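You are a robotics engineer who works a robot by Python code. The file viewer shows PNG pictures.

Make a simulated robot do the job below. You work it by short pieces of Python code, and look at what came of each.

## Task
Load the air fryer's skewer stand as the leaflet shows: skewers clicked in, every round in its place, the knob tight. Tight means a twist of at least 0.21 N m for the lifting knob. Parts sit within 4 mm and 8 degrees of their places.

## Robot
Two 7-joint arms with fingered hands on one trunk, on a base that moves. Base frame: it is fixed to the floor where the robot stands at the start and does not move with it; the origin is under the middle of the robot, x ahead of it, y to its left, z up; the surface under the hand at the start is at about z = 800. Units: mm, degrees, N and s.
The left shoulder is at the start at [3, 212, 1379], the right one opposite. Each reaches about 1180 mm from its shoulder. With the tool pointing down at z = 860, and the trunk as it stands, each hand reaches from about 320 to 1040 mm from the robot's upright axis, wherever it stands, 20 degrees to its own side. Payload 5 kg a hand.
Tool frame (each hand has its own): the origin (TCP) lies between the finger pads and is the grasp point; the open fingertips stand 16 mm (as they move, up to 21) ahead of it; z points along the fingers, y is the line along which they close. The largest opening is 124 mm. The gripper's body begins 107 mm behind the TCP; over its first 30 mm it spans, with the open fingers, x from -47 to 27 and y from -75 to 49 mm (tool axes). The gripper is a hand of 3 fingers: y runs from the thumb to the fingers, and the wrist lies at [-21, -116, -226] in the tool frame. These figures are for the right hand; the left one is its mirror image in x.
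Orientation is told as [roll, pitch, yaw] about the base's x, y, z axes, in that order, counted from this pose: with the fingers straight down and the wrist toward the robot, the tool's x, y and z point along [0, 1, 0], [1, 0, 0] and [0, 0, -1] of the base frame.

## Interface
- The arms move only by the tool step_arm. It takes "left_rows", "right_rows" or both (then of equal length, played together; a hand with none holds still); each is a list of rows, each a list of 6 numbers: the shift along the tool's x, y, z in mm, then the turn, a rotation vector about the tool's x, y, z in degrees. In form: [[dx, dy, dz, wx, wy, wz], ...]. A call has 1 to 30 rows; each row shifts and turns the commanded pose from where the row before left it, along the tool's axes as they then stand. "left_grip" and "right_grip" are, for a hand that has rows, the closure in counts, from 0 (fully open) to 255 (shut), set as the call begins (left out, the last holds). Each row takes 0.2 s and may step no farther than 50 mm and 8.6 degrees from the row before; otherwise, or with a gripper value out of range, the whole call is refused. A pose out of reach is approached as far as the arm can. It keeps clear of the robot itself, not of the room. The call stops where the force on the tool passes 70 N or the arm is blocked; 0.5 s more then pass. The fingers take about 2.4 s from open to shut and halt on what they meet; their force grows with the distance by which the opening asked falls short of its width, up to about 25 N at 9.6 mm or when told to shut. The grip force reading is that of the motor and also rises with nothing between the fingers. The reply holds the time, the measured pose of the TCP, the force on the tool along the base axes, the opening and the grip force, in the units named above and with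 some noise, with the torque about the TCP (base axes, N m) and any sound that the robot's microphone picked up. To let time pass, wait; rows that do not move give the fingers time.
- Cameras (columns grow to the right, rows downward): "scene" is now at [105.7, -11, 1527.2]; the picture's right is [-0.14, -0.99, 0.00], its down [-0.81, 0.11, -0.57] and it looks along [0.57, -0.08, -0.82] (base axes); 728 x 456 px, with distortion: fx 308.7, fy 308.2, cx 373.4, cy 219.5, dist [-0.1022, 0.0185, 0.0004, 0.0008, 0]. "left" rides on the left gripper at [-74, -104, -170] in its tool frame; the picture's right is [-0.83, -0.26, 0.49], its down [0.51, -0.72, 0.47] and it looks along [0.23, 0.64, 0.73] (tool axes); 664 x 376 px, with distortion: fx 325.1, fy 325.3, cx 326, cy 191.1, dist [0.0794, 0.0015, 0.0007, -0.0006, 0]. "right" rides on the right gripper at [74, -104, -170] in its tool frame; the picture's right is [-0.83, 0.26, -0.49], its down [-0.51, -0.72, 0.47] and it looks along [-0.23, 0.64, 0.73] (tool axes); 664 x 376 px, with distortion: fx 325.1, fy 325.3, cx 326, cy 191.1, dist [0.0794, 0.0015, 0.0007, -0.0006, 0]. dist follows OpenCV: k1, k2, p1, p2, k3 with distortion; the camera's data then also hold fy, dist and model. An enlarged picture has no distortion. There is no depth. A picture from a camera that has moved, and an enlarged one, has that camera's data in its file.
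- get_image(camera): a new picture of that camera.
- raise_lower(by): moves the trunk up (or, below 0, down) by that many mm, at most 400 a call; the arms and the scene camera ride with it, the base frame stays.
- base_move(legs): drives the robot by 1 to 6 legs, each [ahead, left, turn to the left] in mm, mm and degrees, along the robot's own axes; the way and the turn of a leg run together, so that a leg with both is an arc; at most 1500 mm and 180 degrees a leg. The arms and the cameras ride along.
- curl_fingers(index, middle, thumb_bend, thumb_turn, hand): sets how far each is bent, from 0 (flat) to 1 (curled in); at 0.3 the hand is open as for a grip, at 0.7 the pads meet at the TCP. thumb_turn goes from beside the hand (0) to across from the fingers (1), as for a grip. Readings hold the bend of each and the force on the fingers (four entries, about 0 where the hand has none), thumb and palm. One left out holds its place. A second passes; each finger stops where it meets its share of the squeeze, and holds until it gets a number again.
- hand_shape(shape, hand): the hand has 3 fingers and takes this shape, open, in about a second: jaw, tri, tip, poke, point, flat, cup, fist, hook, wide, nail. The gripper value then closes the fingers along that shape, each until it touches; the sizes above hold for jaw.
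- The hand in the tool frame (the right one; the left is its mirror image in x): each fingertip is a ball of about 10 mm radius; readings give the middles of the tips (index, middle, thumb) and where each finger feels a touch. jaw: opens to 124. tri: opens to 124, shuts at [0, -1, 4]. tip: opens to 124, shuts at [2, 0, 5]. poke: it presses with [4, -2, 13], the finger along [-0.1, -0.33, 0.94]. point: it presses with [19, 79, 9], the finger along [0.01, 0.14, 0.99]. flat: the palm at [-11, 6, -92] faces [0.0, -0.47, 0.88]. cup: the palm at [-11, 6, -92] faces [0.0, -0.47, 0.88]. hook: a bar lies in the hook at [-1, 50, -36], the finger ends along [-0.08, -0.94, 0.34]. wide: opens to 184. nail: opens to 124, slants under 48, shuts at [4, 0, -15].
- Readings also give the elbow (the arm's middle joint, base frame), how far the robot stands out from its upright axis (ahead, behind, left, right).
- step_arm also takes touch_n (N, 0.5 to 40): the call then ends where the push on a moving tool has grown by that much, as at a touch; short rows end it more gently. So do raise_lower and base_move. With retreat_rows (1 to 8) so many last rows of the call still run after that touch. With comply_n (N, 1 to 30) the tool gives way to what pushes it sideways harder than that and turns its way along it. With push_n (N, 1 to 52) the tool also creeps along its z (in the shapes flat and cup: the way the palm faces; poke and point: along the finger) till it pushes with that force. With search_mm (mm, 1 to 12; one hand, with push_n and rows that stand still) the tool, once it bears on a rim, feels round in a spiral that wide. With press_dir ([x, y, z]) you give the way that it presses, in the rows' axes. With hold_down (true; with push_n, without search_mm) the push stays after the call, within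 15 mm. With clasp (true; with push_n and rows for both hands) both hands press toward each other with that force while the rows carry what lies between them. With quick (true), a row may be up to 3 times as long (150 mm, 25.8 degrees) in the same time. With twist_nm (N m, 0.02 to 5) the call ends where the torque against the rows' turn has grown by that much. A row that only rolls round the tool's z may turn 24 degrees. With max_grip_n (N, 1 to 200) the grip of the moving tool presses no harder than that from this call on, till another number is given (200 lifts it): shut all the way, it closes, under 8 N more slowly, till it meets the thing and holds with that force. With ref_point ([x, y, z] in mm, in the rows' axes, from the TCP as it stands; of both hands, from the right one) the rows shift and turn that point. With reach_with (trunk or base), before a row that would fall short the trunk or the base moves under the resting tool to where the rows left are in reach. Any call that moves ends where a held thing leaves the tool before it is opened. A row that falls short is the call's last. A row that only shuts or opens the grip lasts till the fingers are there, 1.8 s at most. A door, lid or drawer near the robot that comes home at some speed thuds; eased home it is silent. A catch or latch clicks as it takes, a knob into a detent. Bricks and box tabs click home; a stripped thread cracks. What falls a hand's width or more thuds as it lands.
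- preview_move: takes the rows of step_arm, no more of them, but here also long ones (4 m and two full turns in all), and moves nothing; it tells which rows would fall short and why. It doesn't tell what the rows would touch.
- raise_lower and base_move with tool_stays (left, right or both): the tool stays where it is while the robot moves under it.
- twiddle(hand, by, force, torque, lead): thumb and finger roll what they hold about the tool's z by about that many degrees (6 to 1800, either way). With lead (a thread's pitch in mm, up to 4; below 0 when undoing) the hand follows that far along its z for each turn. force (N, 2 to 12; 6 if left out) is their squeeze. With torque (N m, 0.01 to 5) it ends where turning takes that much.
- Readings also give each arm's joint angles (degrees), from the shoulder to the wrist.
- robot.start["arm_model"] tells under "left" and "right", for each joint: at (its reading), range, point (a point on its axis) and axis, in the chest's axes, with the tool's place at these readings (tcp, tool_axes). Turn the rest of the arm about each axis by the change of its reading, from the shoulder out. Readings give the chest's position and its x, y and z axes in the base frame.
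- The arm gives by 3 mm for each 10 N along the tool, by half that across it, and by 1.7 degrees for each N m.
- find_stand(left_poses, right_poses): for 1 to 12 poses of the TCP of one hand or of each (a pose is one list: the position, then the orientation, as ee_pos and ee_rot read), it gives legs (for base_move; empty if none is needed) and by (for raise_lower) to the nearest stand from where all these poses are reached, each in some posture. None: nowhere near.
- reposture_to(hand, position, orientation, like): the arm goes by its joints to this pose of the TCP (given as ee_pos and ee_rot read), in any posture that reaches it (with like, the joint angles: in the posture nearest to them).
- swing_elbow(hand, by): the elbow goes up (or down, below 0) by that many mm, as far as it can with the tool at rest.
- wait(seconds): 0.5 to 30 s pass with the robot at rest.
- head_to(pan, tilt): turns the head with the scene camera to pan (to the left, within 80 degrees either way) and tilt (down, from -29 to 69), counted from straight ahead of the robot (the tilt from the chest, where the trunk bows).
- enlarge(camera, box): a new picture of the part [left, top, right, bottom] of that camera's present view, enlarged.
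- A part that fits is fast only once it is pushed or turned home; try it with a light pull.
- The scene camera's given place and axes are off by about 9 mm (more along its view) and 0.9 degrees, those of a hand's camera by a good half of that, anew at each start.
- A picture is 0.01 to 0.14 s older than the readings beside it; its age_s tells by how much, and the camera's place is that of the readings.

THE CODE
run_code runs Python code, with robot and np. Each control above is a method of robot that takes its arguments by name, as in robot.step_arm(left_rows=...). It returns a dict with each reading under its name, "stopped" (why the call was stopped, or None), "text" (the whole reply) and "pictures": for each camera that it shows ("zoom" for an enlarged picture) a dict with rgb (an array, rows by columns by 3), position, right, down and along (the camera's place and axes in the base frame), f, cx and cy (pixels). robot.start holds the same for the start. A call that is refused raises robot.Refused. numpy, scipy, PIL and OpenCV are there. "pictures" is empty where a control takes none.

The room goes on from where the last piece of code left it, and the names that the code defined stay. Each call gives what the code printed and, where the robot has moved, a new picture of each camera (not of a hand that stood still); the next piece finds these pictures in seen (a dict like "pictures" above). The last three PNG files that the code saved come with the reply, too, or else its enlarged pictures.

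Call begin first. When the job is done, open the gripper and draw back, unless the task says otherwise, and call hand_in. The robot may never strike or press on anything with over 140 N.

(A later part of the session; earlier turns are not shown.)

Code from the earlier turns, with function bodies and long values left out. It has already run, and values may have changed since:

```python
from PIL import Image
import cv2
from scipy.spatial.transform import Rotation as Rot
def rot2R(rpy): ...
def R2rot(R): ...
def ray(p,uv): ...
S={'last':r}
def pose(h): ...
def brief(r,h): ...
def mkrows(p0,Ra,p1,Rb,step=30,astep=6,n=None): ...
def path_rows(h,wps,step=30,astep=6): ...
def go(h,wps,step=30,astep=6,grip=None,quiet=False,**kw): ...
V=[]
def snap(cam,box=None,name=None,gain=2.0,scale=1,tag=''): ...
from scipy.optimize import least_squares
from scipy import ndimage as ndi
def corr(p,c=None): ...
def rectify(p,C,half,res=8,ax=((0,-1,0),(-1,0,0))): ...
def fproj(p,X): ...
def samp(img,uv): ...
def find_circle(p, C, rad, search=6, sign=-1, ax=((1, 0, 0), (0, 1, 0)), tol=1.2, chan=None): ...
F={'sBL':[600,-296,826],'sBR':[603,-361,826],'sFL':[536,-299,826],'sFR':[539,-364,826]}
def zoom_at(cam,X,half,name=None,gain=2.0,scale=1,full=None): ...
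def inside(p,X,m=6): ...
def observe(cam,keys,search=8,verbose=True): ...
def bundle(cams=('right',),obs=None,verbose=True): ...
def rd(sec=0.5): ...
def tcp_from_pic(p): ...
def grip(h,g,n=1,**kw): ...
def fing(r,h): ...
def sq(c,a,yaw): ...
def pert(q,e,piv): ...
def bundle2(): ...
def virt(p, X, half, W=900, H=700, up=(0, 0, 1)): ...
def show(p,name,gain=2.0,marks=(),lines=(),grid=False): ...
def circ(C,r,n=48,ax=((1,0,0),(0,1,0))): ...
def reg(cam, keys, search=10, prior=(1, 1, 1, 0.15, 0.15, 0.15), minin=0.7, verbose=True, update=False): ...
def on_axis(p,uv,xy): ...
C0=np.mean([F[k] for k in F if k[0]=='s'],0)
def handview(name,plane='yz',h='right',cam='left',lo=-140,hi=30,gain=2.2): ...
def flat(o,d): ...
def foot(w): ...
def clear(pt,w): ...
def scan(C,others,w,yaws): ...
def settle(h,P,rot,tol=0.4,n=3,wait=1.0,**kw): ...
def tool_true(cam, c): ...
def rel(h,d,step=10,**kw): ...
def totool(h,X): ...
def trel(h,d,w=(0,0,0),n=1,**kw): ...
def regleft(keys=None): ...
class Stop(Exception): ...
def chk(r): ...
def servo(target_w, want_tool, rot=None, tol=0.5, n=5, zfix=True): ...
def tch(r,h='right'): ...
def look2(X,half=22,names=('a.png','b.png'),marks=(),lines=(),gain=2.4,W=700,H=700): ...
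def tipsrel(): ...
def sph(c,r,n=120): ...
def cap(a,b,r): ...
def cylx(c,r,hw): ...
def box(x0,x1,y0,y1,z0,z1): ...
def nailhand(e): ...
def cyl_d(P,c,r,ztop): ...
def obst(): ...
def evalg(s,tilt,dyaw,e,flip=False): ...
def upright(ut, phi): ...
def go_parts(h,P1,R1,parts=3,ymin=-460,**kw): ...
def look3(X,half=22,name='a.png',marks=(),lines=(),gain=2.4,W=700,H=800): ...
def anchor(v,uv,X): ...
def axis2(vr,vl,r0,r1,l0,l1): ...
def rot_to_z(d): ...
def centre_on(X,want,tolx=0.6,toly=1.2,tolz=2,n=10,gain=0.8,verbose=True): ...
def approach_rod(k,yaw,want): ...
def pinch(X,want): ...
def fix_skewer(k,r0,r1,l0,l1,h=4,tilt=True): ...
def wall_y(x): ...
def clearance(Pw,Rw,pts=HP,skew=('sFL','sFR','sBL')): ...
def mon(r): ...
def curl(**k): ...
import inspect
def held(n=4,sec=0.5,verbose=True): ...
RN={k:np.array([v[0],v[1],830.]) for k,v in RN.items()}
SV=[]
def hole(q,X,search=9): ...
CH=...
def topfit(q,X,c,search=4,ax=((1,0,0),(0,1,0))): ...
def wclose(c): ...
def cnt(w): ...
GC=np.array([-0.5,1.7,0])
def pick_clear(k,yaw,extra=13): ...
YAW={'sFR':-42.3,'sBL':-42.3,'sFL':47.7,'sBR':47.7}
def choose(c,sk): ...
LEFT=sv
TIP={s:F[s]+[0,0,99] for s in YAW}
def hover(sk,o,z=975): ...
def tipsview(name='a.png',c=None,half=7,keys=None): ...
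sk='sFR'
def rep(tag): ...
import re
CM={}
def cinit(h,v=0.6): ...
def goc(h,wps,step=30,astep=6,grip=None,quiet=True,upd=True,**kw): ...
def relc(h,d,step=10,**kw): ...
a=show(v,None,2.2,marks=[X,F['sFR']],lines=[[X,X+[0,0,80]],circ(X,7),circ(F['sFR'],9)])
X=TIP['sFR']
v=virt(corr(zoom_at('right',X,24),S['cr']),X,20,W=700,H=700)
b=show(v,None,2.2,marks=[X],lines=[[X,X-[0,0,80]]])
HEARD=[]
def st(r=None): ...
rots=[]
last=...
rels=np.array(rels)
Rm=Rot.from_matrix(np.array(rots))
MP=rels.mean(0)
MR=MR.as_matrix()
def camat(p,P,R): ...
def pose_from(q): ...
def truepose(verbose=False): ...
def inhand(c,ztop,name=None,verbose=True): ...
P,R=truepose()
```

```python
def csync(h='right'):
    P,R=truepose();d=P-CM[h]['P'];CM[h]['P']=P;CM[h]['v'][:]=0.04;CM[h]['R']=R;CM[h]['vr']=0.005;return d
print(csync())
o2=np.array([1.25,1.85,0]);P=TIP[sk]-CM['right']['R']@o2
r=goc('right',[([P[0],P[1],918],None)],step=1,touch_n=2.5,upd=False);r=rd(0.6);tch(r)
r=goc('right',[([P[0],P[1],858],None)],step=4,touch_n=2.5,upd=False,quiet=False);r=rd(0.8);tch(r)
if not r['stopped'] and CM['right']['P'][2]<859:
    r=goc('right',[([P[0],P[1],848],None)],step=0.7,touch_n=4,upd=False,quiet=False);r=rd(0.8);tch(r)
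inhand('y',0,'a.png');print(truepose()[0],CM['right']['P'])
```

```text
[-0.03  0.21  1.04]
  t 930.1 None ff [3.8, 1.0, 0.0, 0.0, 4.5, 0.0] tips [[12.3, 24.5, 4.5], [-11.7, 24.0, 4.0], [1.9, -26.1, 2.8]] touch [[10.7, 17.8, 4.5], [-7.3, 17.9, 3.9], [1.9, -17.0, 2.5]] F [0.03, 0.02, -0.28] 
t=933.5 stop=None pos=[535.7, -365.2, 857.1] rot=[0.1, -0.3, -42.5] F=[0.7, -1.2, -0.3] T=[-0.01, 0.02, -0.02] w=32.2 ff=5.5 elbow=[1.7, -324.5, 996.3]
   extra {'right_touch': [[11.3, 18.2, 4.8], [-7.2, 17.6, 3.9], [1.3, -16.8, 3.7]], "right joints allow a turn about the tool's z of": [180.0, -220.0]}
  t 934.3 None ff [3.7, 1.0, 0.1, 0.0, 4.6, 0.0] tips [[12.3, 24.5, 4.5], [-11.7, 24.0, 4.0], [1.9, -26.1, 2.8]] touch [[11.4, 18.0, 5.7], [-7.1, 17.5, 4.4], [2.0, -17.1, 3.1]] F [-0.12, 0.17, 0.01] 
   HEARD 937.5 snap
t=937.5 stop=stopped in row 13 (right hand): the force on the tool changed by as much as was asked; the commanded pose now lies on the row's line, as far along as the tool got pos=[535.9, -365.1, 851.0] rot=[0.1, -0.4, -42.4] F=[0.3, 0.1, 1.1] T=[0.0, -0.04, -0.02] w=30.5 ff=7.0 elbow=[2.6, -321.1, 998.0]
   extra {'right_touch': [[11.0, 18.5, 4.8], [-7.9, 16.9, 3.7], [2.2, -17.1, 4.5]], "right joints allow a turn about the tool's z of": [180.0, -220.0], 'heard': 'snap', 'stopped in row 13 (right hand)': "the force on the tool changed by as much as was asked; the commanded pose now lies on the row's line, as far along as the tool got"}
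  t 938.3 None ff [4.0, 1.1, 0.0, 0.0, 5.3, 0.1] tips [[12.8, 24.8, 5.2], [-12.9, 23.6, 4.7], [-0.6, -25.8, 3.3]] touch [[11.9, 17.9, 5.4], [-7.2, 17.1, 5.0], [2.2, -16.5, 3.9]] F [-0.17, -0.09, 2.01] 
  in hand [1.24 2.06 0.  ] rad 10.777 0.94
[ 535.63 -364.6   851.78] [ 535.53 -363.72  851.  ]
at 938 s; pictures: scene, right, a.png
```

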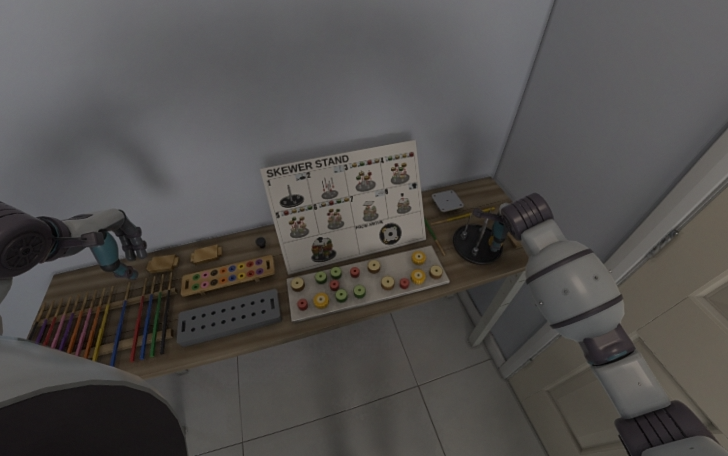

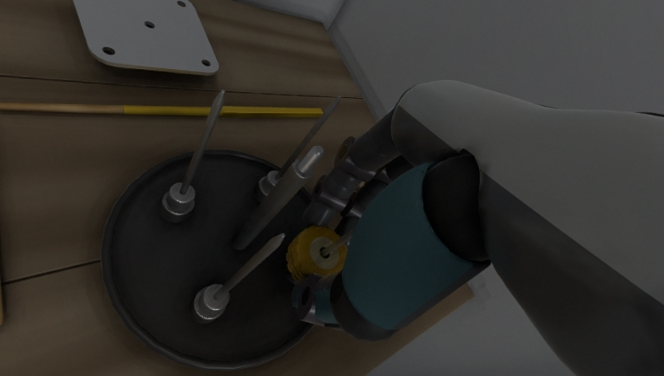

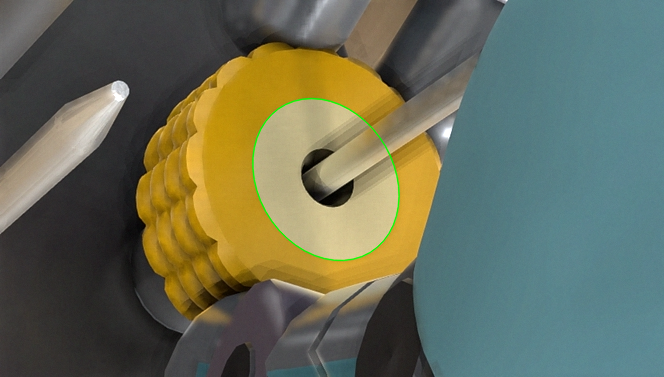

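```python
def skew(d): return np.array([[0,-d[2],d[1]],[d[2],0,-d[0]],[-d[1],d[0],0]])
def cinit(h):
    P,R=pose(h);CM[h]=dict(P=P,R=R,C=np.diag([.6]*3+[np.radians(.45)**2]*3))
def goc(h,wps,step=30,astep=6,grip=None,quiet=True,upd=True,**kw):
    c=CM[h];p,R=c['P'],c['R'];rows=[]
    for q,Q in wps:
        q=p if q is None else np.array(q,float);Q=R if Q is None else (rot2R(Q) if np.ndim(Q)==1 else Q)
        rows+=mkrows(p,R,q,Q,step,astep);p,R=q,Q
    while rows:
        ch=rows[:30];rows=rows[30:];a={h+'_rows':ch}
        if grip is not None:a[h+'_grip']=int(grip)
        r=st(robot.step_arm(**a,**kw));Pm,Rm=pose(h);n=len(ch)
        if r['stopped']:
            m=re.search(r'row (\d+)',r['stopped']);n=int(m.group(1)) if m else n
        D=np.zeros(3);A=0;d=np.zeros(3)
        for w in ch[:n]:
            d=c['R']@np.array(w[:3]);D+=d;c['R']=c['R']@Rot.from_rotvec(np.radians(w[3:])).as_matrix();A=np.linalg.norm(w[3:])
        c['P']=c['P']+D;Fm=np.eye(6);Fm[:3,3:]=-skew(D)
        c['C']=Fm@c['C']@Fm.T+np.diag([0.005+(0.001*np.linalg.norm(D))**2]*3+[np.radians(.01)**2]*3)
        if r['stopped']:
            if 'as much as was asked' in r['stopped'] and np.linalg.norm(d)>0 and A<0.3:
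                u=d/np.linalg.norm(d);c['P']=c['P']+u*((Pm-c['P'])@u);c['C'][:3,:3]+=0.8*np.outer(u,u)
            else: cinit(h)
            break
        e=np.r_[Pm-c['P'],Rot.from_matrix(Rm@c['R'].T).as_rotvec()]
        if np.linalg.norm(e[:3])>5 or np.degrees(np.linalg.norm(e[3:]))>2.5: print('   !! tracking off',e[:3],np.degrees(e[3:]));cinit(h);continue
        if upd and np.linalg.norm(D)>0:
            Kk=c['C']@np.linalg.inv(c['C']+np.diag([.6]*3+[np.radians(.5)**2]*3));x=Kk@e
            c['P']=c['P']+x[:3];c['R']=Rot.from_rotvec(x[3:]).as_matrix()@c['R'];c['C']=(np.eye(6)-Kk)@c['C']
    if not quiet: brief(r,h)
    return r
def csync(h='right',P=None,sig=0.2):
    if P is None: P,R=truepose()
    c=CM[h];H=np.eye(6)[:3];d=P-c['P'];Kk=c['C']@H.T@np.linalg.inv(H@c['C']@H.T+sig**2*np.eye(3));x=Kk@d
    c['P']=c['P']+x[:3];c['R']=Rot.from_rotvec(x[3:]).as_matrix()@c['R'];c['C']=(np.eye(6)-Kk@H)@c['C'];return d
r=grip('right',cnt(wclose('y')+11),4);tch(r)
R0=CM['right']['R'];cinit('right');CM['right']['R']=Rot.from_rotvec([np.radians(-0.6),0,0]).as_matrix()@R0;print(R2rot(CM['right']['R']));rd(0.5);csync()
TP=[]
for dz in (20,60,50):
    chk(relc('right',[0,0,dz],step=8,touch_n=3));rd(1);P,R=truepose();print(csync(P=P),P,R2rot(R),R2rot(CM['right']['R']),st()['right_ee_rot'])
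    TP.append(corr(zoom_at('right',F['sFR']+[0,0,29],22),S['cr']))
```

```text
t 940.3 None ff [0.0, 0.0, 0.0, 0.0, 0.0, 0.0] tips [[13.4, 32.1, 5.1], [-11.2, 31.8, 5.0], [0.4, -33.5, 4.0]] touch None F [0.14, -0.07, 0.51] 
[-0.6  0.  -0. ]
   !! tracking off [ 0.23 -0.39 -0.99] [  0.52  -0.64 -42.4 ]
[0.11 0.63 0.84] [ 536.21 -364.47  871.04] [-0.12 -0.42 -0.01] [  0.1  -0.4 -42.4] [0.1, -0.3, -42.5]
[-0.64  0.3   0.19] [ 535.29 -363.91  931.24] [-0.13 -0.43 -0.02] [  0.17  -1.04 -42.49] [0.0, -0.3, -42.5]
[ 1.2  -0.24 -0.58] [ 536.9  -364.35  980.57] [-0.11 -0.43 -0.01] [ -0.11  -0.5  -42.49] [0.0, -0.3, -42.4]
at 950 s; pictures: scene, right, 2961_zoom.png, 2962_zoom.png, 2965_zoom.png
```

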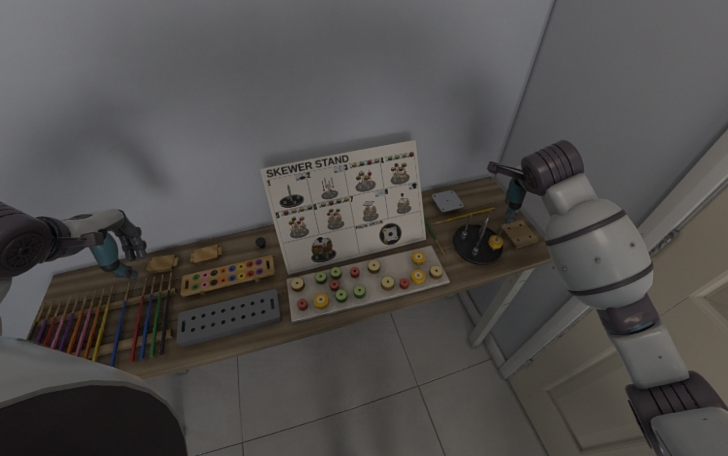

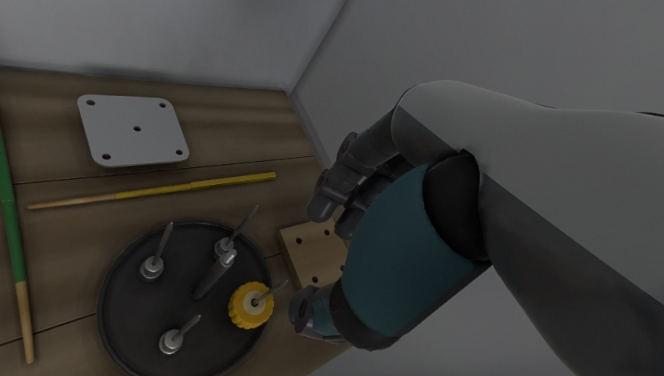

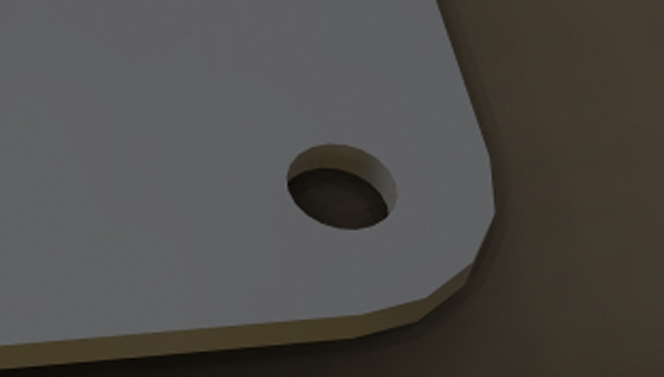

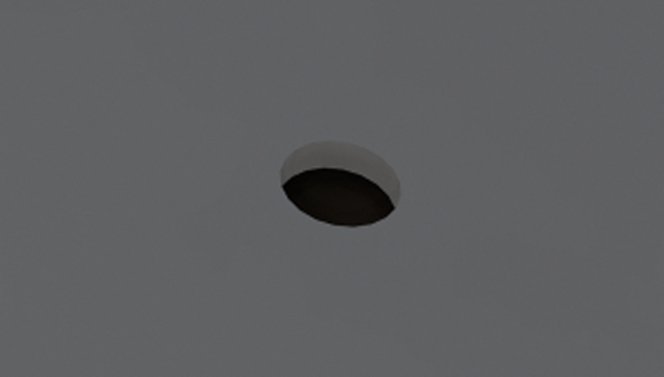

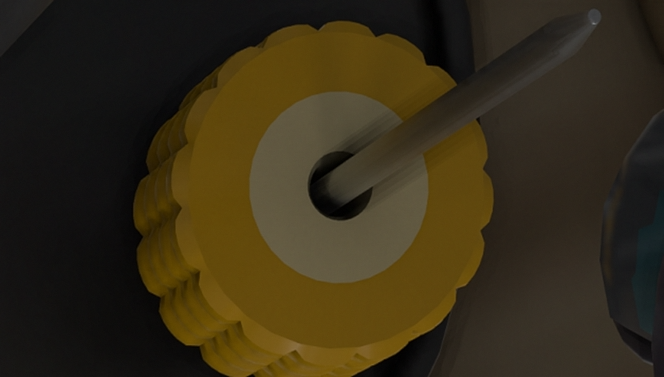

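```python
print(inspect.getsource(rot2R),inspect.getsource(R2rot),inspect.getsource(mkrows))
R0=np.array([[0,1,0],[1,0,0],[0,0,-1.]])
def rot2R(rot,_R=R0.copy()): return Rot.from_euler('xyz',rot,degrees=True).as_matrix()@_R
def R2rot(R,_R=R0.copy()): return Rot.from_matrix(R@_R.T).as_euler('xyz',degrees=True)
rd(0.5);cinit('right');P,R=truepose();print(P,R2rot(R),st()['right_ee_rot']);csync(P=P)
for zt in (852.5,853.3,854.3):
    print(zt,[ (np.round(C-F['sFR'],2)[:2].tolist(),round(rad,3),round(inl,2)) for C,rad,inl in [topfit(q,np.r_[F['sFR'][:2],zt],'y') for q in TP]])
```

```text
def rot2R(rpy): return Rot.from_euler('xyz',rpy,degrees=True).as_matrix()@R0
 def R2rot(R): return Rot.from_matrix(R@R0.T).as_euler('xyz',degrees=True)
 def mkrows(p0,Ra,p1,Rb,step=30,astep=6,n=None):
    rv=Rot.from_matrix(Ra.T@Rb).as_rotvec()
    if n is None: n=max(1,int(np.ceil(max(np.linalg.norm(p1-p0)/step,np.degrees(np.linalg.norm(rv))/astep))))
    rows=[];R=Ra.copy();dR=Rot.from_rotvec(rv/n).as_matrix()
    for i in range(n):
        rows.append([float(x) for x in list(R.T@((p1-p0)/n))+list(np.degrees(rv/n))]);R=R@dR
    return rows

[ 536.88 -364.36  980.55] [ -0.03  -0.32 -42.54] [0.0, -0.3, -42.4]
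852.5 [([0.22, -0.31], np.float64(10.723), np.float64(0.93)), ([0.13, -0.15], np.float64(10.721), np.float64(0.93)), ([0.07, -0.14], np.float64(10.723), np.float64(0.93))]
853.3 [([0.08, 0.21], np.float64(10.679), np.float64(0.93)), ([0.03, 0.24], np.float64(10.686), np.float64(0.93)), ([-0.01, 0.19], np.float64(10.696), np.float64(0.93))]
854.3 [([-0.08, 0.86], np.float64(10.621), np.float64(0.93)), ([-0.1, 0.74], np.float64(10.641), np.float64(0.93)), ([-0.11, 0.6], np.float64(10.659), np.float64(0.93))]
at 951 s; pictures: scene, 2975_zoom.png, 2976_zoom.png, 2977_zoom.png
```

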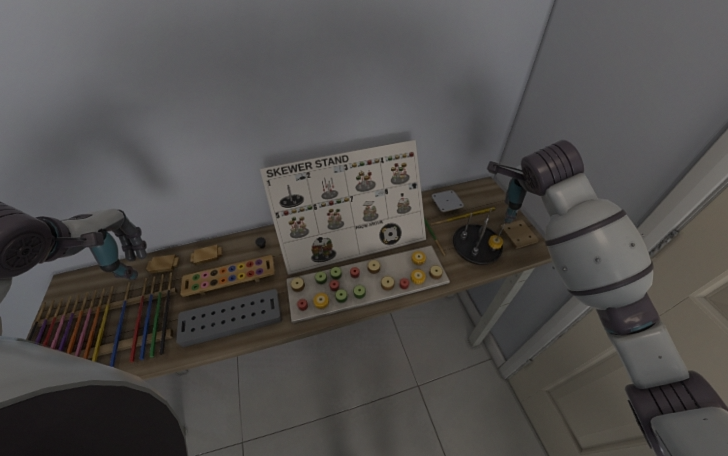

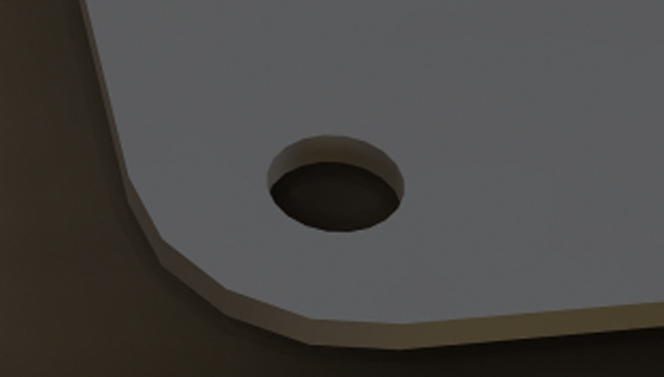

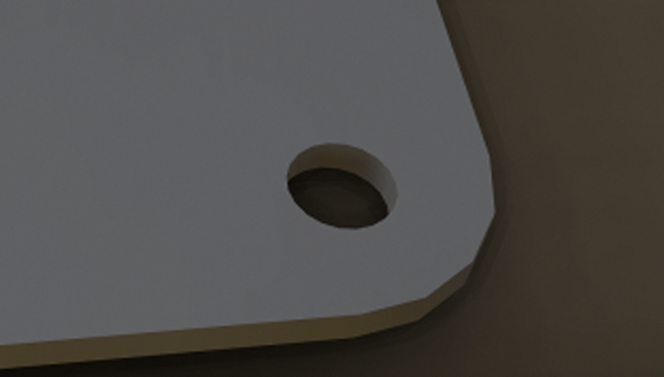

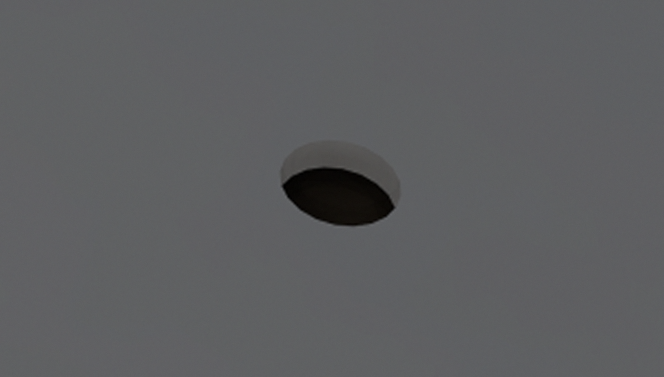

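```python
rat={c:[] for c in 'ybgr'};ALL=[]
for i,(f,ob) in enumerate(SV):
    row={}
    for k_,z in ob.items():
        try: C,rad,inl=topfit(corr(z),RN[k_],k_[0],search=3)
        except Exception: continue
        if inl>0.6: row[k_]=rad;ALL.append((i,k_,rad,C))
    print(i,{a:round(b,3) for a,b in row.items()})
# solve log rad = log R_c + s_i
A=np.zeros((len(ALL),4+len(SV)));y_=np.log([a[2] for a in ALL])
for j,a in enumerate(ALL): A[j,'ybgr'.index(a[1][0])]=1;A[j,4+a[0]]=1
A=np.vstack([A,np.r_[np.zeros(4),np.ones(len(SV))]]);x=np.linalg.lstsq(A,np.r_[y_,0],rcond=None)[0]
print(np.exp(x[:4]),np.exp(x[:4]-x[0])*10.70,x[4:]*280,(A@x-np.r_[y_,0]).std())
STUD=np.array([C0[0],C0[1],925.])
def feats():
    L=[(s,TIP[s],0.68,-1,1.5,0.35) for s in TIP]
    if PLATE_HOME: L+=[(k_,F[k_],3.55,1,2.5,1.0) for k_ in F if k_[0]=='p']
    return L
PLATE_HOME=True
def reg2(verbose=False,skip=(),name=None):
    full=snap('right');P0,Rr=CM['right']['P'],pose_from(corr(full))[1];ob=[];ims=[]
    for k_,X,rad0,sg,se,tol in feats():
        if k_ in skip: continue
        uv=fproj(camat(full,P0,Rr),X)[0]
        if not(12<uv[0]<652 and 12<uv[1]<364): continue
        if uv[0]>300 and uv[1]>80+max(0,(400-uv[0]))*1.3: continue
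        z=zoom_at('right',X,9,full=full)
        if z is None: continue
        q=camat(z,P0,Rr)
        try: C,rad,inl=find_circle(q,X,rad0,search=se,sign=sg,tol=tol)
        except Exception: continue
        ok=inl>0.6 and abs(rad-rad0)<0.2
        if verbose: print('    ',k_,(C-X)[:2].round(2),round(rad,2),round(inl,2),ok)
        if name: ims.append(show(virt(q,X,5,W=200,H=200),None,2.2,lines=[circ(C,rad)]))
        if ok: ob.append((k_,X,z,fproj(q,C)[0]))
    def mk(x): return P0+x[:3],Rot.from_rotvec(np.radians(x[3:])).as_matrix()@Rr
    def res(x):
        P,R=mk(x);return np.concatenate([(fproj(camat(z,P,R),X)[0]-uv)/z['f']*np.linalg.norm(X-z['position'])/0.07 for k_,X,z,uv in ob]+[x/np.array([1,1,1,.12,.12,.12])])
    s=least_squares(res,np.zeros(6),loss='soft_l1',f_scale=2);P,R=mk(s.x)
    if name and ims: Image.fromarray(np.hstack(ims)).save(name)
    print('   reg',[o[0] for o in ob],'d',s.x[:3].round(2),'maxres',round(float(np.abs(s.fun[:-6]).max()*.07),2) if ob else None)
    return P,R,len(ob)
P,R,n=reg2(True,name='a.png');print(P,R2rot(R))
```

```text
0 {'b4': np.float64(16.427), 'y1': np.float64(10.744), 'y2': np.float64(10.747), 'y4': np.float64(10.753)}
1 {'b2': np.float64(16.492), 'b3': np.float64(16.485), 'r1': np.float64(11.465), 'y1': np.float64(10.78), 'y2': np.float64(10.779)}
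2 {'b2': np.float64(16.414), 'g1': np.float64(14.413), 'g2': np.float64(14.419), 'g3': np.float64(14.417), 'g4': np.float64(14.41), 'r1': np.float64(11.413), 'r2': np.float64(11.406)}
3 {'b1': np.float64(16.409), 'g1': np.float64(14.404), 'g2': np.float64(14.401), 'r2': np.float64(11.41), 'r3': np.float64(11.418)}
4 {'b1': np.float64(16.427), 'g1': np.float64(14.423), 'g3': np.float64(14.438), 'r2': np.float64(11.415), 'r3': np.float64(11.429), 'y3': np.float64(10.747)}
5 {'b1': np.float64(16.41), 'g1': np.float64(14.428), 'g2': np.float64(14.397), 'g3': np.float64(14.428), 'g4': np.float64(14.425), 'r1': np.float64(11.409), 'r2': np.float64(11.415), 'y3': np.float64(10.734)}
6 {'b2': np.float64(16.303), 'b3': np.float64(16.318), 'g2': np.float64(14.315), 'g4': np.float64(14.333), 'r1': np.float64(11.332), 'r4': np.float64(11.352), 'y1': np.float64(10.66), 'y4': np.float64(10.677)}
7 {'b2': np.float64(16.484), 'b3': np.float64(16.453), 'b4': np.float64(16.438), 'r4': np.float64(11.439), 'y1': np.float64(10.772), 'y2': np.float64(10.773), 'y4': np.float64(10.763)}
[10.74 16.42 14.42 11.42] [10.7  16.36 14.37 11.37] [ 0.2   1.13 -0.11 -0.19  0.17 -0.06 -1.85  0.7 ] 0.0005748354444344831
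     sFR [-0.62  0.54] 0.34 0.79 False
     sBL [ 0.01 -0.13] 0.71 1.0 True
     sFL [ 0.01 -0.02] 0.68 1.0 True
     sBR [-0.11 -0.05] 0.74 1.0 True
     pBL [ 0.14 -0.34] 3.55 0.82 True
     pBR [ 0.03 -0.36] 3.56 0.85 True
     pFL [ 0.12 -0.25] 3.55 0.94 True
     pFR [ 0.   -0.25] 3.55 0.94 True
     pC [-0.11 -0.24] 3.39 0.44 False
   reg ['sBL', 'sFL', 'sBR', 'pBL', 'pBR', 'pFL', 'pFR'] d [0.09 0.08 0.16] maxres 0.03
[ 536.95 -364.29  980.73] [ -0.07  -0.3  -42.55]
at 951 s; pictures: a.png
```

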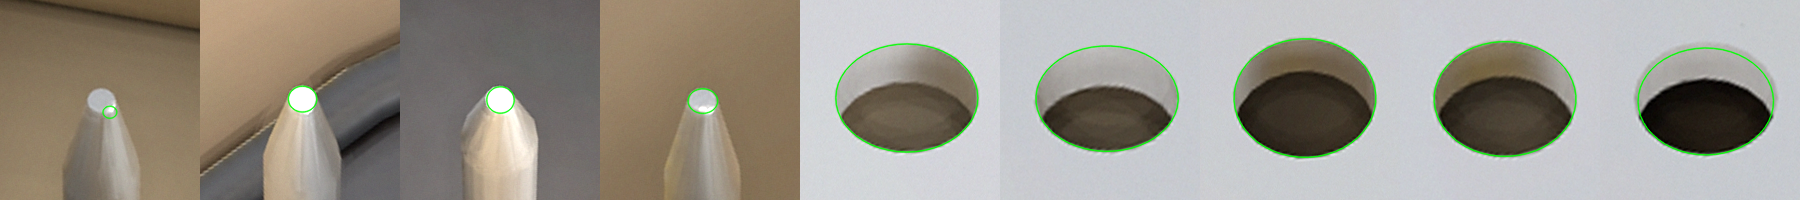

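```python
RT={'y':10.725,'b':16.40,'g':14.40,'r':11.405}
GC=np.array([0.8,1.6,0])
def inhand(c,name=None):
    P,R=pose('right');X=GC+[0,0,-0.5]
    q=camat(zoom_at('right',P+R@X,25),np.zeros(3),np.eye(3));C,rad,inl=topfit(q,X,c)
    C=MP+(C-MP)*RT[c]/rad;C,rad2,inl=topfit(q,C,c,search=1)
    if name: show(q,name,2.0,lines=[circ(C,rad2)])
    print('   in hand',C.round(2),'rad',round(rad,3),round(rad2,3),round(inl,2));return C,inl
def touchc(n=3):
    T=[];ff=[]
    for i in range(n):
        r=rd(0.5);t=r.get('right_touch');ff.append(np.array(r['right_finger forces'])[[0,1,4]])
        if t and all(t): T.append(t)
    if not T: print('   touch incomplete',t,np.mean(ff,0));return None
    T=np.mean(T,0);s=least_squares(lambda q:np.hypot(T[:,0]-q[0],T[:,1]-q[1])-q[2],[0,0,15]).x
    print('   touch centre',s.round(2),'z',T[:,2].round(1),'ff',np.mean(ff,0).round(1));return s
def pick(c,sk,force=6,kk=None):
    k,yaw,m=kk or choose(c,sk);print('pick',k,yaw,round(m,1));R=rot2R([0,0,yaw]);P=RN[k]-R@GC;p0=CM['right']['P']
    extra=13 if m>5 else 9
    chk(goc('right',[([p0[0],p0[1],max(p0[2],965)],None),([P[0],P[1],965],R)],step=30,astep=7.5,grip=cnt(wclose(c)+extra),max_grip_n=200))
    chk(goc('right',[([P[0],P[1],862],R)],step=25));rd(0.8)
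    q=camat(zoom_at('right',RN[k],25),CM['right']['P'],CM['right']['R']);C,rad,inl=topfit(q,RN[k],c)
    C=q['position']+(C-q['position'])*RT[c]/rad;print('   seen',(C-RN[k]).round(2),round(inl,2))
    if inl<0.45 or np.linalg.norm(C-RN[k])>4: raise Stop('round not seen where expected')
    P=C-R@GC
    chk(goc('right',[([P[0],P[1],845],R),([P[0],P[1],834],R)],step=6,touch_n=2.5))
    r=goc('right',[([P[0],P[1],C[2]-0.2],R)],step=1.5,touch_n=2.5)
    if r['stopped']:
        print('   touched at',CM['right']['P'][2],r.get('right_touch'))
        if CM['right']['P'][2]>C[2]+1.5: raise Stop('early touch')
    r=grip('right',255,6,max_grip_n=force);rd(0.5)
    chk(relc('right',[0,0,10],step=4));chk(relc('right',[0,0,50],step=17));LEFT.discard(k)
    return k
def hover(sk,c,z=980):
    R=rot2R([0,0,YAW[sk]]);P=TIP[sk]-R@GC;p0=CM['right']['P']
    chk(goc('right',[([p0[0],p0[1],max(p0[2],965)],None),([P[0],P[1],z],R)],step=25,astep=7));s=touchc();r=st();print('   elbow',r['right_elbow'],r['right_joint angles'])
    o,inl=inhand(c,'a.png');P,Rt,n=reg2();print('   sync',csync(P=P).round(2),R2rot(Rt).round(2),R2rot(CM['right']['R']).round(2))
    return o,s,Rt
k=pick('b','sBL');o,s,Rt=hover('sBL','b')
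```

```text
pick b4 -40 10.0
   seen [ 0.77 -1.67 -0.12] 0.85
   touch centre [ 0.71  1.57 17.34] z [5.  4.9 3.9] ff [2.4 2.  4.2]
   elbow [103.6, -306.5, 1022.6] [41.2, 21.7, -31.3, 101.7, 9.2, -94.5, 47.1]
   in hand [ 0.94  2.38 -0.37] rad 16.387 16.41 0.64
   reg ['sBL', 'pBL', 'pBR', 'pFL', 'pFR'] d [-0.86 -0.09  0.67] maxres 0.02
   sync [-0.86 -0.09  0.67] [  0.19   0.23 -42.34] [  0.11  -0.1  -42.29]
at 966 s; pictures: scene, right, a.png
```

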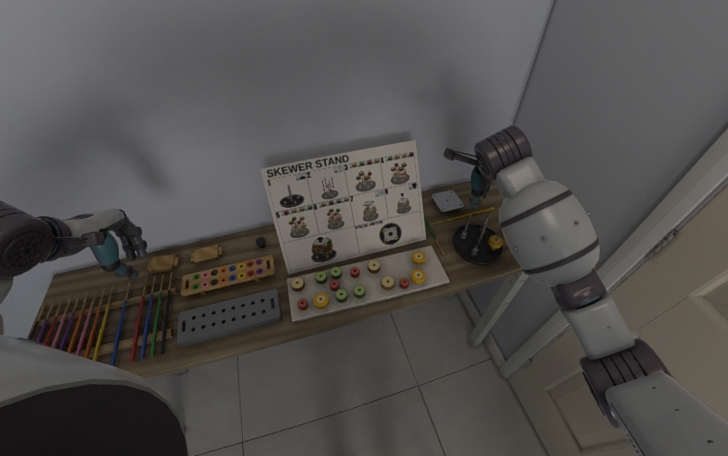

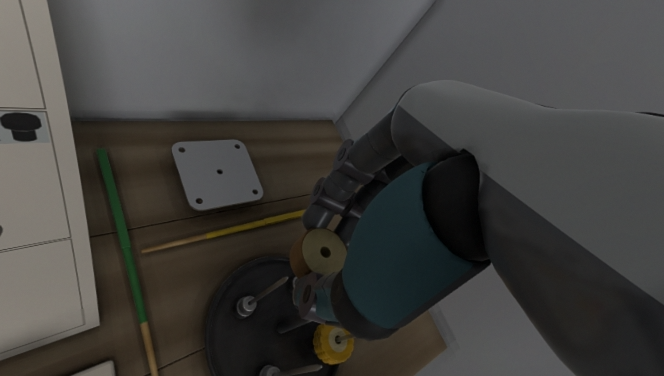

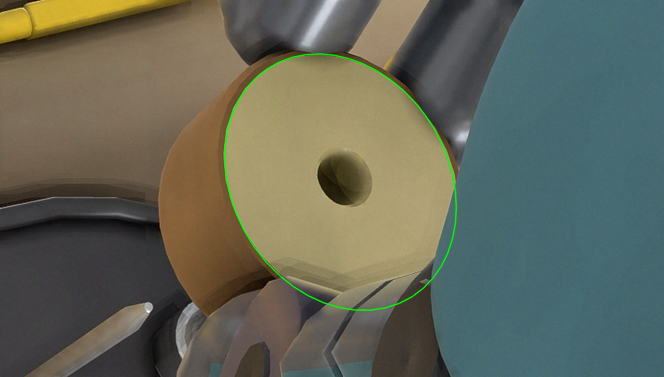

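```python
def edges(q,C,rad,c,tol=0.8,hole=False,n=120):
    im=q['rgb'].astype(float);g=ndi.gaussian_filter(CH[c](im) if not hole else im.mean(2),0.8)
    th=np.linspace(0,2*np.pi,n,endpoint=False);D=np.stack([np.cos(th),np.sin(th),0*th],1);rs=np.arange(rad-tol,rad+tol+.001,0.03)
    I=samp(g,fproj(q,(C+D[:,None,:]*rs[None,:,None]).reshape(-1,3))).reshape(n,-1)
    G=ndi.gaussian_filter1d(I,4,axis=1,order=1,mode='nearest')*(1 if hole else -1)
    kk=G.argmax(1);w=G.max(1);ok=(w>0.3*np.median(w))&(kk>1)&(kk<len(rs)-2);E=C+D*rs[kk][:,None]
    if not hole:
        col=lambda dr:np.stack([samp(ndi.gaussian_filter(im[...,j],1),fproj(q,E+D*dr)) for j in range(3)],1)
        o_=col(0.5);o_=o_/o_.sum(1,keepdims=True)
        ok&={'y':o_[:,2]<0.2,'b':(o_[:,0]>0.4),'g':(o_[:,1]>0.4)&(o_[:,2]<0.3),'r':o_[:,0]>0.45}[c]
    return fproj(q,E[ok])
def fitround(c,name=None,verbose=True):
    P,R=pose('right');X=GC+[0,0,-0.5]
    q=camat(zoom_at('right',P+R@X,25),np.zeros(3),np.eye(3));C,rad,inl=topfit(q,X,c)
    U=edges(q,C,rad,c);H=edges(q,C,3.85,c,tol=0.45,hole=True,n=48)
    RY=[np.array([ray(q,u)[1] for u in A]).reshape(-1,3) for A in (U,H)]
    def res(x):
        n=np.array([x[3],x[4],1.]);n/=np.linalg.norm(n);out=[]
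        for d,r0 in zip(RY,(RT[c],x[5])):
            Pn=MP+d*(((x[:3]-MP)@n)/(d@n))[:,None];out.append((np.linalg.norm(Pn-x[:3],axis=1)-r0)/0.05)
        return np.concatenate(out+[[x[3]/0.1,x[4]/0.1,(x[5]-3.85)/0.05]])
    s=least_squares(res,np.r_[MP+(C-MP)*RT[c]/rad,0,0,3.85],loss='cauchy',f_scale=1.5);x=s.x
    bot=x[:3]+16.3*np.array([x[3],x[4],1])
    if name:
        a=show(q,None,2.0)
        for u in np.vstack([U,H]): cv2.circle(a,(int(round(u[0])),int(round(u[1]))),1,(0,0,255),-1)
        Image.fromarray(a).save(name)
    if verbose: print('   round top',x[:3].round(2),'tilt deg',np.degrees(x[3:5]).round(1),'bottom',bot.round(2),'hole r',round(x[5],2),'n',len(U),len(H),'inl',round(float((np.abs(s.fun)<2.5).mean()),2))
    return x[:3],bot
top,bot=fitround('b','a.png')
```

```text
round top [ 1.1   2.15 -0.89] tilt deg [-1.6 -1. ] bottom [ 0.64  1.86 15.41] hole r 3.83 n 64 48 inl 0.86
at 966 s; pictures: a.png
```

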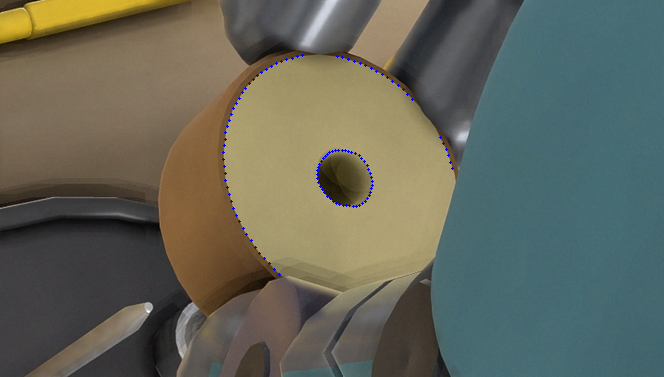

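```python
NL={s:0 for s in YAW};NL['sFR']=1;HR=16.3
def aim(top,bot,s):
    o=(top+bot)/2;o[2]=0
    if s is not None and np.linalg.norm(s[:2]-o[:2])<1.5: o[:2]=0.75*o[:2]+0.25*s[:2]
    return o
def thread(sk,c,o,zb):
    R=rot2R([0,0,YAW[sk]]);n0=len(HEARD)
    def tg(z):
        P=TIP[sk]-R@o;return [P[0],P[1],z]
    chk(goc('right',[(tg(923.3+zb+6),R)],step=12,touch_n=2.5,upd=False));rd(0.9)
    P,Rt,n=reg2()
    if n>=2: print('   sync',csync(P=P).round(2))
    chk(goc('right',[(tg(923.3+zb+3),R),(tg(923.3+zb-22),R)],step=2,touch_n=2.5,upd=False));r=rd(0.7);print('   through: F',r['right_mean force'])
    P,Rt,n=reg2(skip=(sk,))
    if n>=2: print('   sync',csync(P=P).round(2))
    zs=836.3+NL[sk]*HR+zb
    if CM['right']['P'][2]>zs+5:
        chk(goc('right',[(tg(zs+3),R)],step=4,touch_n=2.5,upd=False));r=rd(0.6);print('   low: F',r['right_mean force'])
    popped=any('pop' in h for _,h in HEARD[n0:])
    r=goc('right',[(tg(zs-(6 if popped else 2.5)),R)],step=0.8,touch_n=4 if popped else 2.0,upd=False);r2=rd(0.5)
    print('   seat: stop',bool(r['stopped']),'z',round(CM['right']['P'][2]-zs,1),'F',r2['right_mean force'],HEARD[n0:])
def release(sk,c):
    r=grip('right',cnt(wclose(c)+11),4,max_grip_n=200)
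    p=CM['right']['P'];chk(goc('right',[([p[0],p[1],p[2]+12],None)],step=6,touch_n=3));chk(goc('right',[([p[0],p[1],965],None)],step=14));NL[sk]+=1
o=aim(top,bot,s);print(o)
thread('sBL','b',o,bot[2]);fitround('b','a.png')
```

```text
[0.83 1.9  0.  ]
   reg ['pBL', 'pBR', 'pFL', 'pFR'] d [-0.18  0.83 -0.26] maxres 0.02
   sync [-0.18  0.83 -0.26]
   through: F [0.29, -0.26, -0.22]
   reg ['pBL', 'pBR', 'pFL', 'pFR'] d [ 0.57 -0.67  0.83] maxres 0.02
   sync [ 0.57 -0.67  0.83]
   low: F [0.2, -0.28, -0.08]
   seat: stop True z -0.9 F [-0.5, -0.08, 0.3] []
   round top [ 1.    2.37 -0.71] tilt deg [-0.9 -0.4] bottom [ 0.73  2.26 15.59] hole r 3.87 n 67 39 inl 0.97
at 980 s; pictures: scene, right, a.png
```

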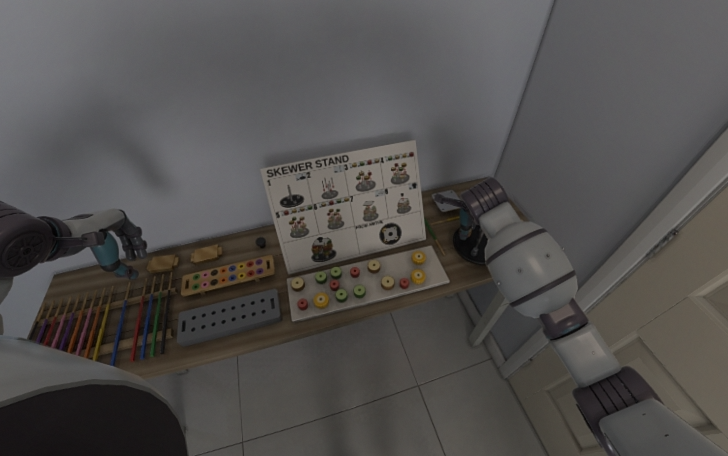

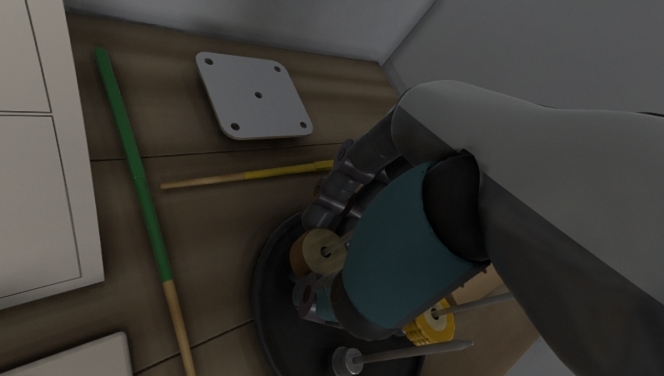

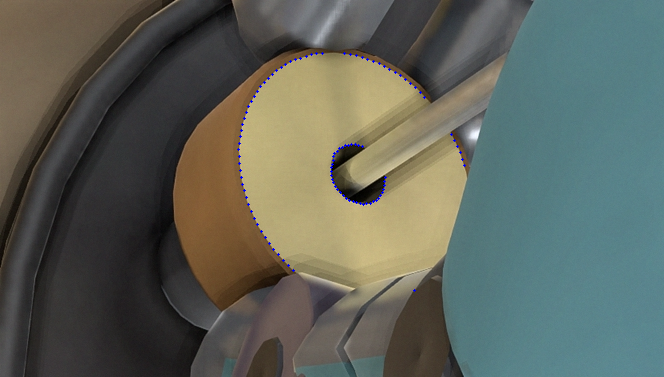

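```python
HM=np.array([(298,215),(340,130),(400,90),(440,75),(664,105),(664,376),(585,376),(485,275),(395,350),(298,338),(283,300),(285,240)],np.float32)
def reg2(verbose=False,skip=(),name=None,Rfix=None):
    full=snap('right');P0=CM['right']['P'];Rr=pose_from(corr(full))[1] if Rfix is None else Rfix;ob=[];ims=[];sr=.1 if Rfix is None else 0.03
    for k_,X,rad0,sg,se,tol in feats():
        if k_ in skip: continue
        if (X-camat(full,P0,Rr)['position'])@(Rr@MR[:,2])<30: continue
        uv=fproj(camat(full,P0,Rr),X)[0]
        if not(12<uv[0]<652 and 12<uv[1]<364): continue
        if cv2.pointPolygonTest(HM,(float(uv[0]),float(uv[1])),False)>0: continue
        z=zoom_at('right',X,9,full=full)
        if z is None: continue
        q=camat(z,P0,Rr);best=None
        for se_ in ((se,se+1.5) if k_[0]=='s' else (se,)):
            try: C,rad,inl=find_circle(q,X,rad0,search=se_,sign=sg,tol=tol)
            except Exception: continue
            ok=inl>0.6 and abs(rad-rad0)<0.15
            if ok: break
        else: ok=False
        if verbose: print('    ',k_,(C-X)[:2].round(2),round(rad,2),round(inl,2),ok)
        if name: ims.append(show(virt(q,X,5,W=200,H=200),None,2.2,lines=[circ(C,rad)]))
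        if ok: ob.append((k_,X,z,fproj(q,C)[0]))
    def mk(x): return P0+x[:3],Rot.from_rotvec(np.radians(x[3:])).as_matrix()@Rr
    def res(x):
        P,R=mk(x);return np.concatenate([(fproj(camat(z,P,R),X)[0]-uv)/z['f']*np.linalg.norm(X-z['position'])/0.07 for k_,X,z,uv in ob]+[x/np.array([.8,.8,.8,sr,sr,sr])])
    s=least_squares(res,np.zeros(6),loss='soft_l1',f_scale=2);P,R=mk(s.x)
    if name and ims: Image.fromarray(np.hstack(ims)).save(name)
    print('   reg',[o[0] for o in ob],'d',s.x[:3].round(2),'maxres',round(float(np.abs(s.fun[:-6]).max()*.07),2) if ob else None)
    return P,R,len(ob)
def hover(sk,c,z=980,parts=1):
    R=rot2R([0,0,YAW[sk]]);P=TIP[sk]-R@GC;p0=CM['right']['P'];Ra=CM['right']['R']
    p1=np.array([p0[0],p0[1],max(p0[2],965)]);p2=np.array([P[0],P[1],z]);rv=Rot.from_matrix(Ra.T@R).as_rotvec()
    for i in range(1,parts+1):
        f=i/parts;r=chk(goc('right',([(p1,None)] if i==1 else [])+[(p1+(p2-p1)*f,Ra@Rot.from_rotvec(rv*f).as_matrix() if i<parts else R)],step=25,astep=7))
        print('   elbow',r['right_elbow'],r['right_joint angles'])
        if r['right_elbow'][1]<-455: raise Stop('elbow near wall')
    s=touchc();top,bot=fitround(c,'a.png');P,Rt,n=reg2(name='b.png')
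    if n>=2: print('   sync',csync(P=P).round(2),R2rot(Rt).round(2),R2rot(CM['right']['R']).round(2))
    return top,bot,s,Rt,n
def thread(sk,c,o,zb,Rt):
    R=CM['right']['R'];n0=len(HEARD)
    def tg(z):
        P=TIP[sk]-Rt@o;return [P[0],P[1],z]
    chk(goc('right',[(tg(923.3+zb+6),None)],step=12,touch_n=2.5,upd=False));rd(0.9)
    P,_,n=reg2(Rfix=Rt)
    if n>=2: csync(P=P,sig=0.25)
    chk(goc('right',[(tg(923.3+zb+3),None),(tg(923.3+zb-22),None)],step=2,touch_n=2.5,upd=False));r=rd(0.7);print('   through: F',r['right_mean force'])
    P,_,n=reg2(skip=(sk,),Rfix=Rt)
    if n>=2: csync(P=P,sig=0.25)
    zs=836.3+NL[sk]*HR+zb
    if CM['right']['P'][2]>zs+5:
        chk(goc('right',[(tg(zs+3),None)],step=4,touch_n=2.5,upd=False));r=rd(0.6);print('   low: F',r['right_mean force'])
    popped=any('pop' in h for _,h in HEARD[n0:])
    r=goc('right',[(tg(zs-(6 if popped else 2.5)),None)],step=0.8,touch_n=4 if popped else 2.0,upd=False);r2=rd(0.5)
    print('   seat: stop',bool(r['stopped']),'z',round(CM['right']['P'][2]-zs,1),'F',r2['right_mean force'],HEARD[n0:])
    if abs(CM['right']['P'][2]-zs)>4 or (popped and HEARD[-1][1]!='snap'): raise Stop('check seat')
release('sBL','b')
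k=pick('g','sFL');top,bot,s,Rt,n=hover('sFL','g',parts=3)
```

```text
pick g4 0 8.5
   seen [-0.37  0.21  0.3 ] 0.81
   elbow [55.6, -320.0, 1013.5] [37.1, 26.6, -43.5, 119.2, 34.5, -82.0, 15.9]
   elbow [32.1, -385.1, 1063.8] [41.4, 35.5, -38.3, 108.8, 58.8, -74.7, -10.8]
   elbow [42.8, -413.8, 1103.8] [47.4, 38.7, -35.9, 92.9, 77.3, -78.1, -41.2]
   touch centre [-1.65 -0.58 15.72] z [5.1 4.1 4. ] ff [4.3 2.  6. ]
   round top [-0.55  0.5   0.56] tilt deg [-2.2 -2.2] bottom [-1.16 -0.12 16.86] hole r 3.86 n 66 43 inl 0.96
   reg [] d [0. 0. 0.] maxres None
at 1004 s; pictures: scene, right, a.png
```

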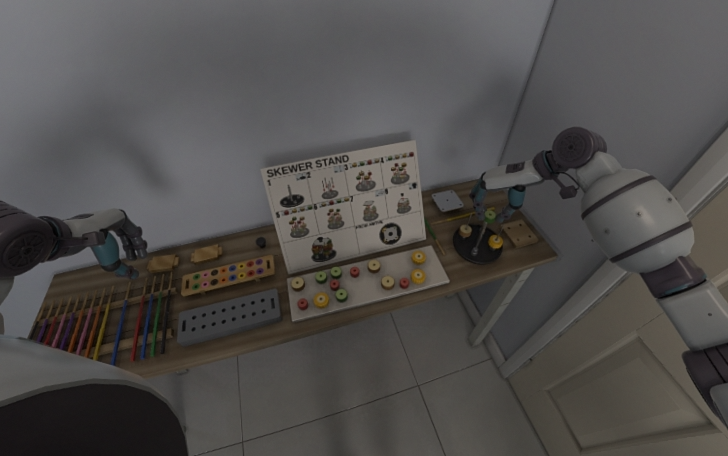

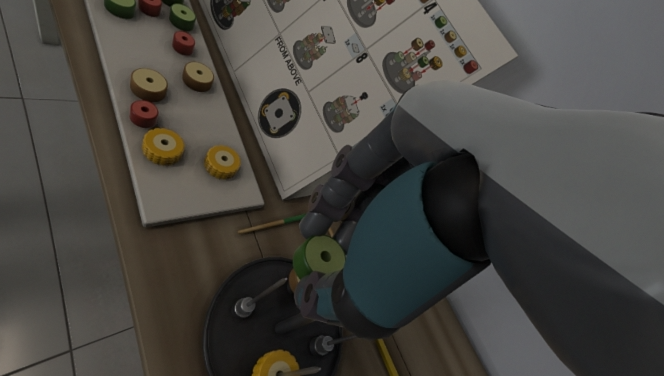

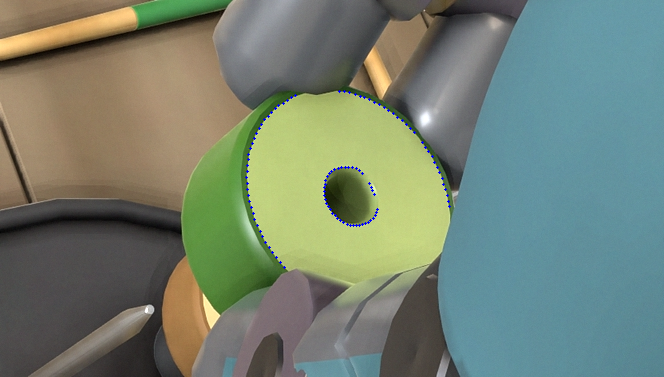

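```python
HM=np.array([(303,215),(345,135),(402,95),(440,80),(664,110),(664,376),(590,376),(485,268),(392,342),(305,330),(297,300),(294,250)],np.float32)
def fix2(zs=(1010,982)):
    p=CM['right']['P'].copy();Rs=[]
    for z in zs:
        chk(goc('right',[([p[0],p[1],z],None)],step=15));rd(1.0);P,Rt,n=reg2(verbose=True,name='b.png');Rs.append(Rt)
        if n>=1: print('   sync',csync(P=P,sig=0.25 if n>2 else 0.4).round(2),R2rot(Rt).round(2),R2rot(CM['right']['R']).round(2))
    return Rot.from_matrix(np.array(Rs)).mean().as_matrix()
Rt=fix2()
```

```text
sFL [-0.64 -0.18] 0.72 1.0 True
   reg ['sFL'] d [0.51 0.14 0.25] maxres 0.0
   sync [0.51 0.14 0.25] [-0.06  0.12 47.75] [ 0.03 -0.   47.76]
     sFL [-0.68  0.22] 0.61 0.78 True
   reg ['sFL'] d [ 0.54 -0.24  0.24] maxres 0.0
   sync [ 0.54 -0.24  0.24] [ 0.01  0.07 47.7 ] [ 0.03  0.01 47.77]
at 1008 s; pictures: scene, b.png
```

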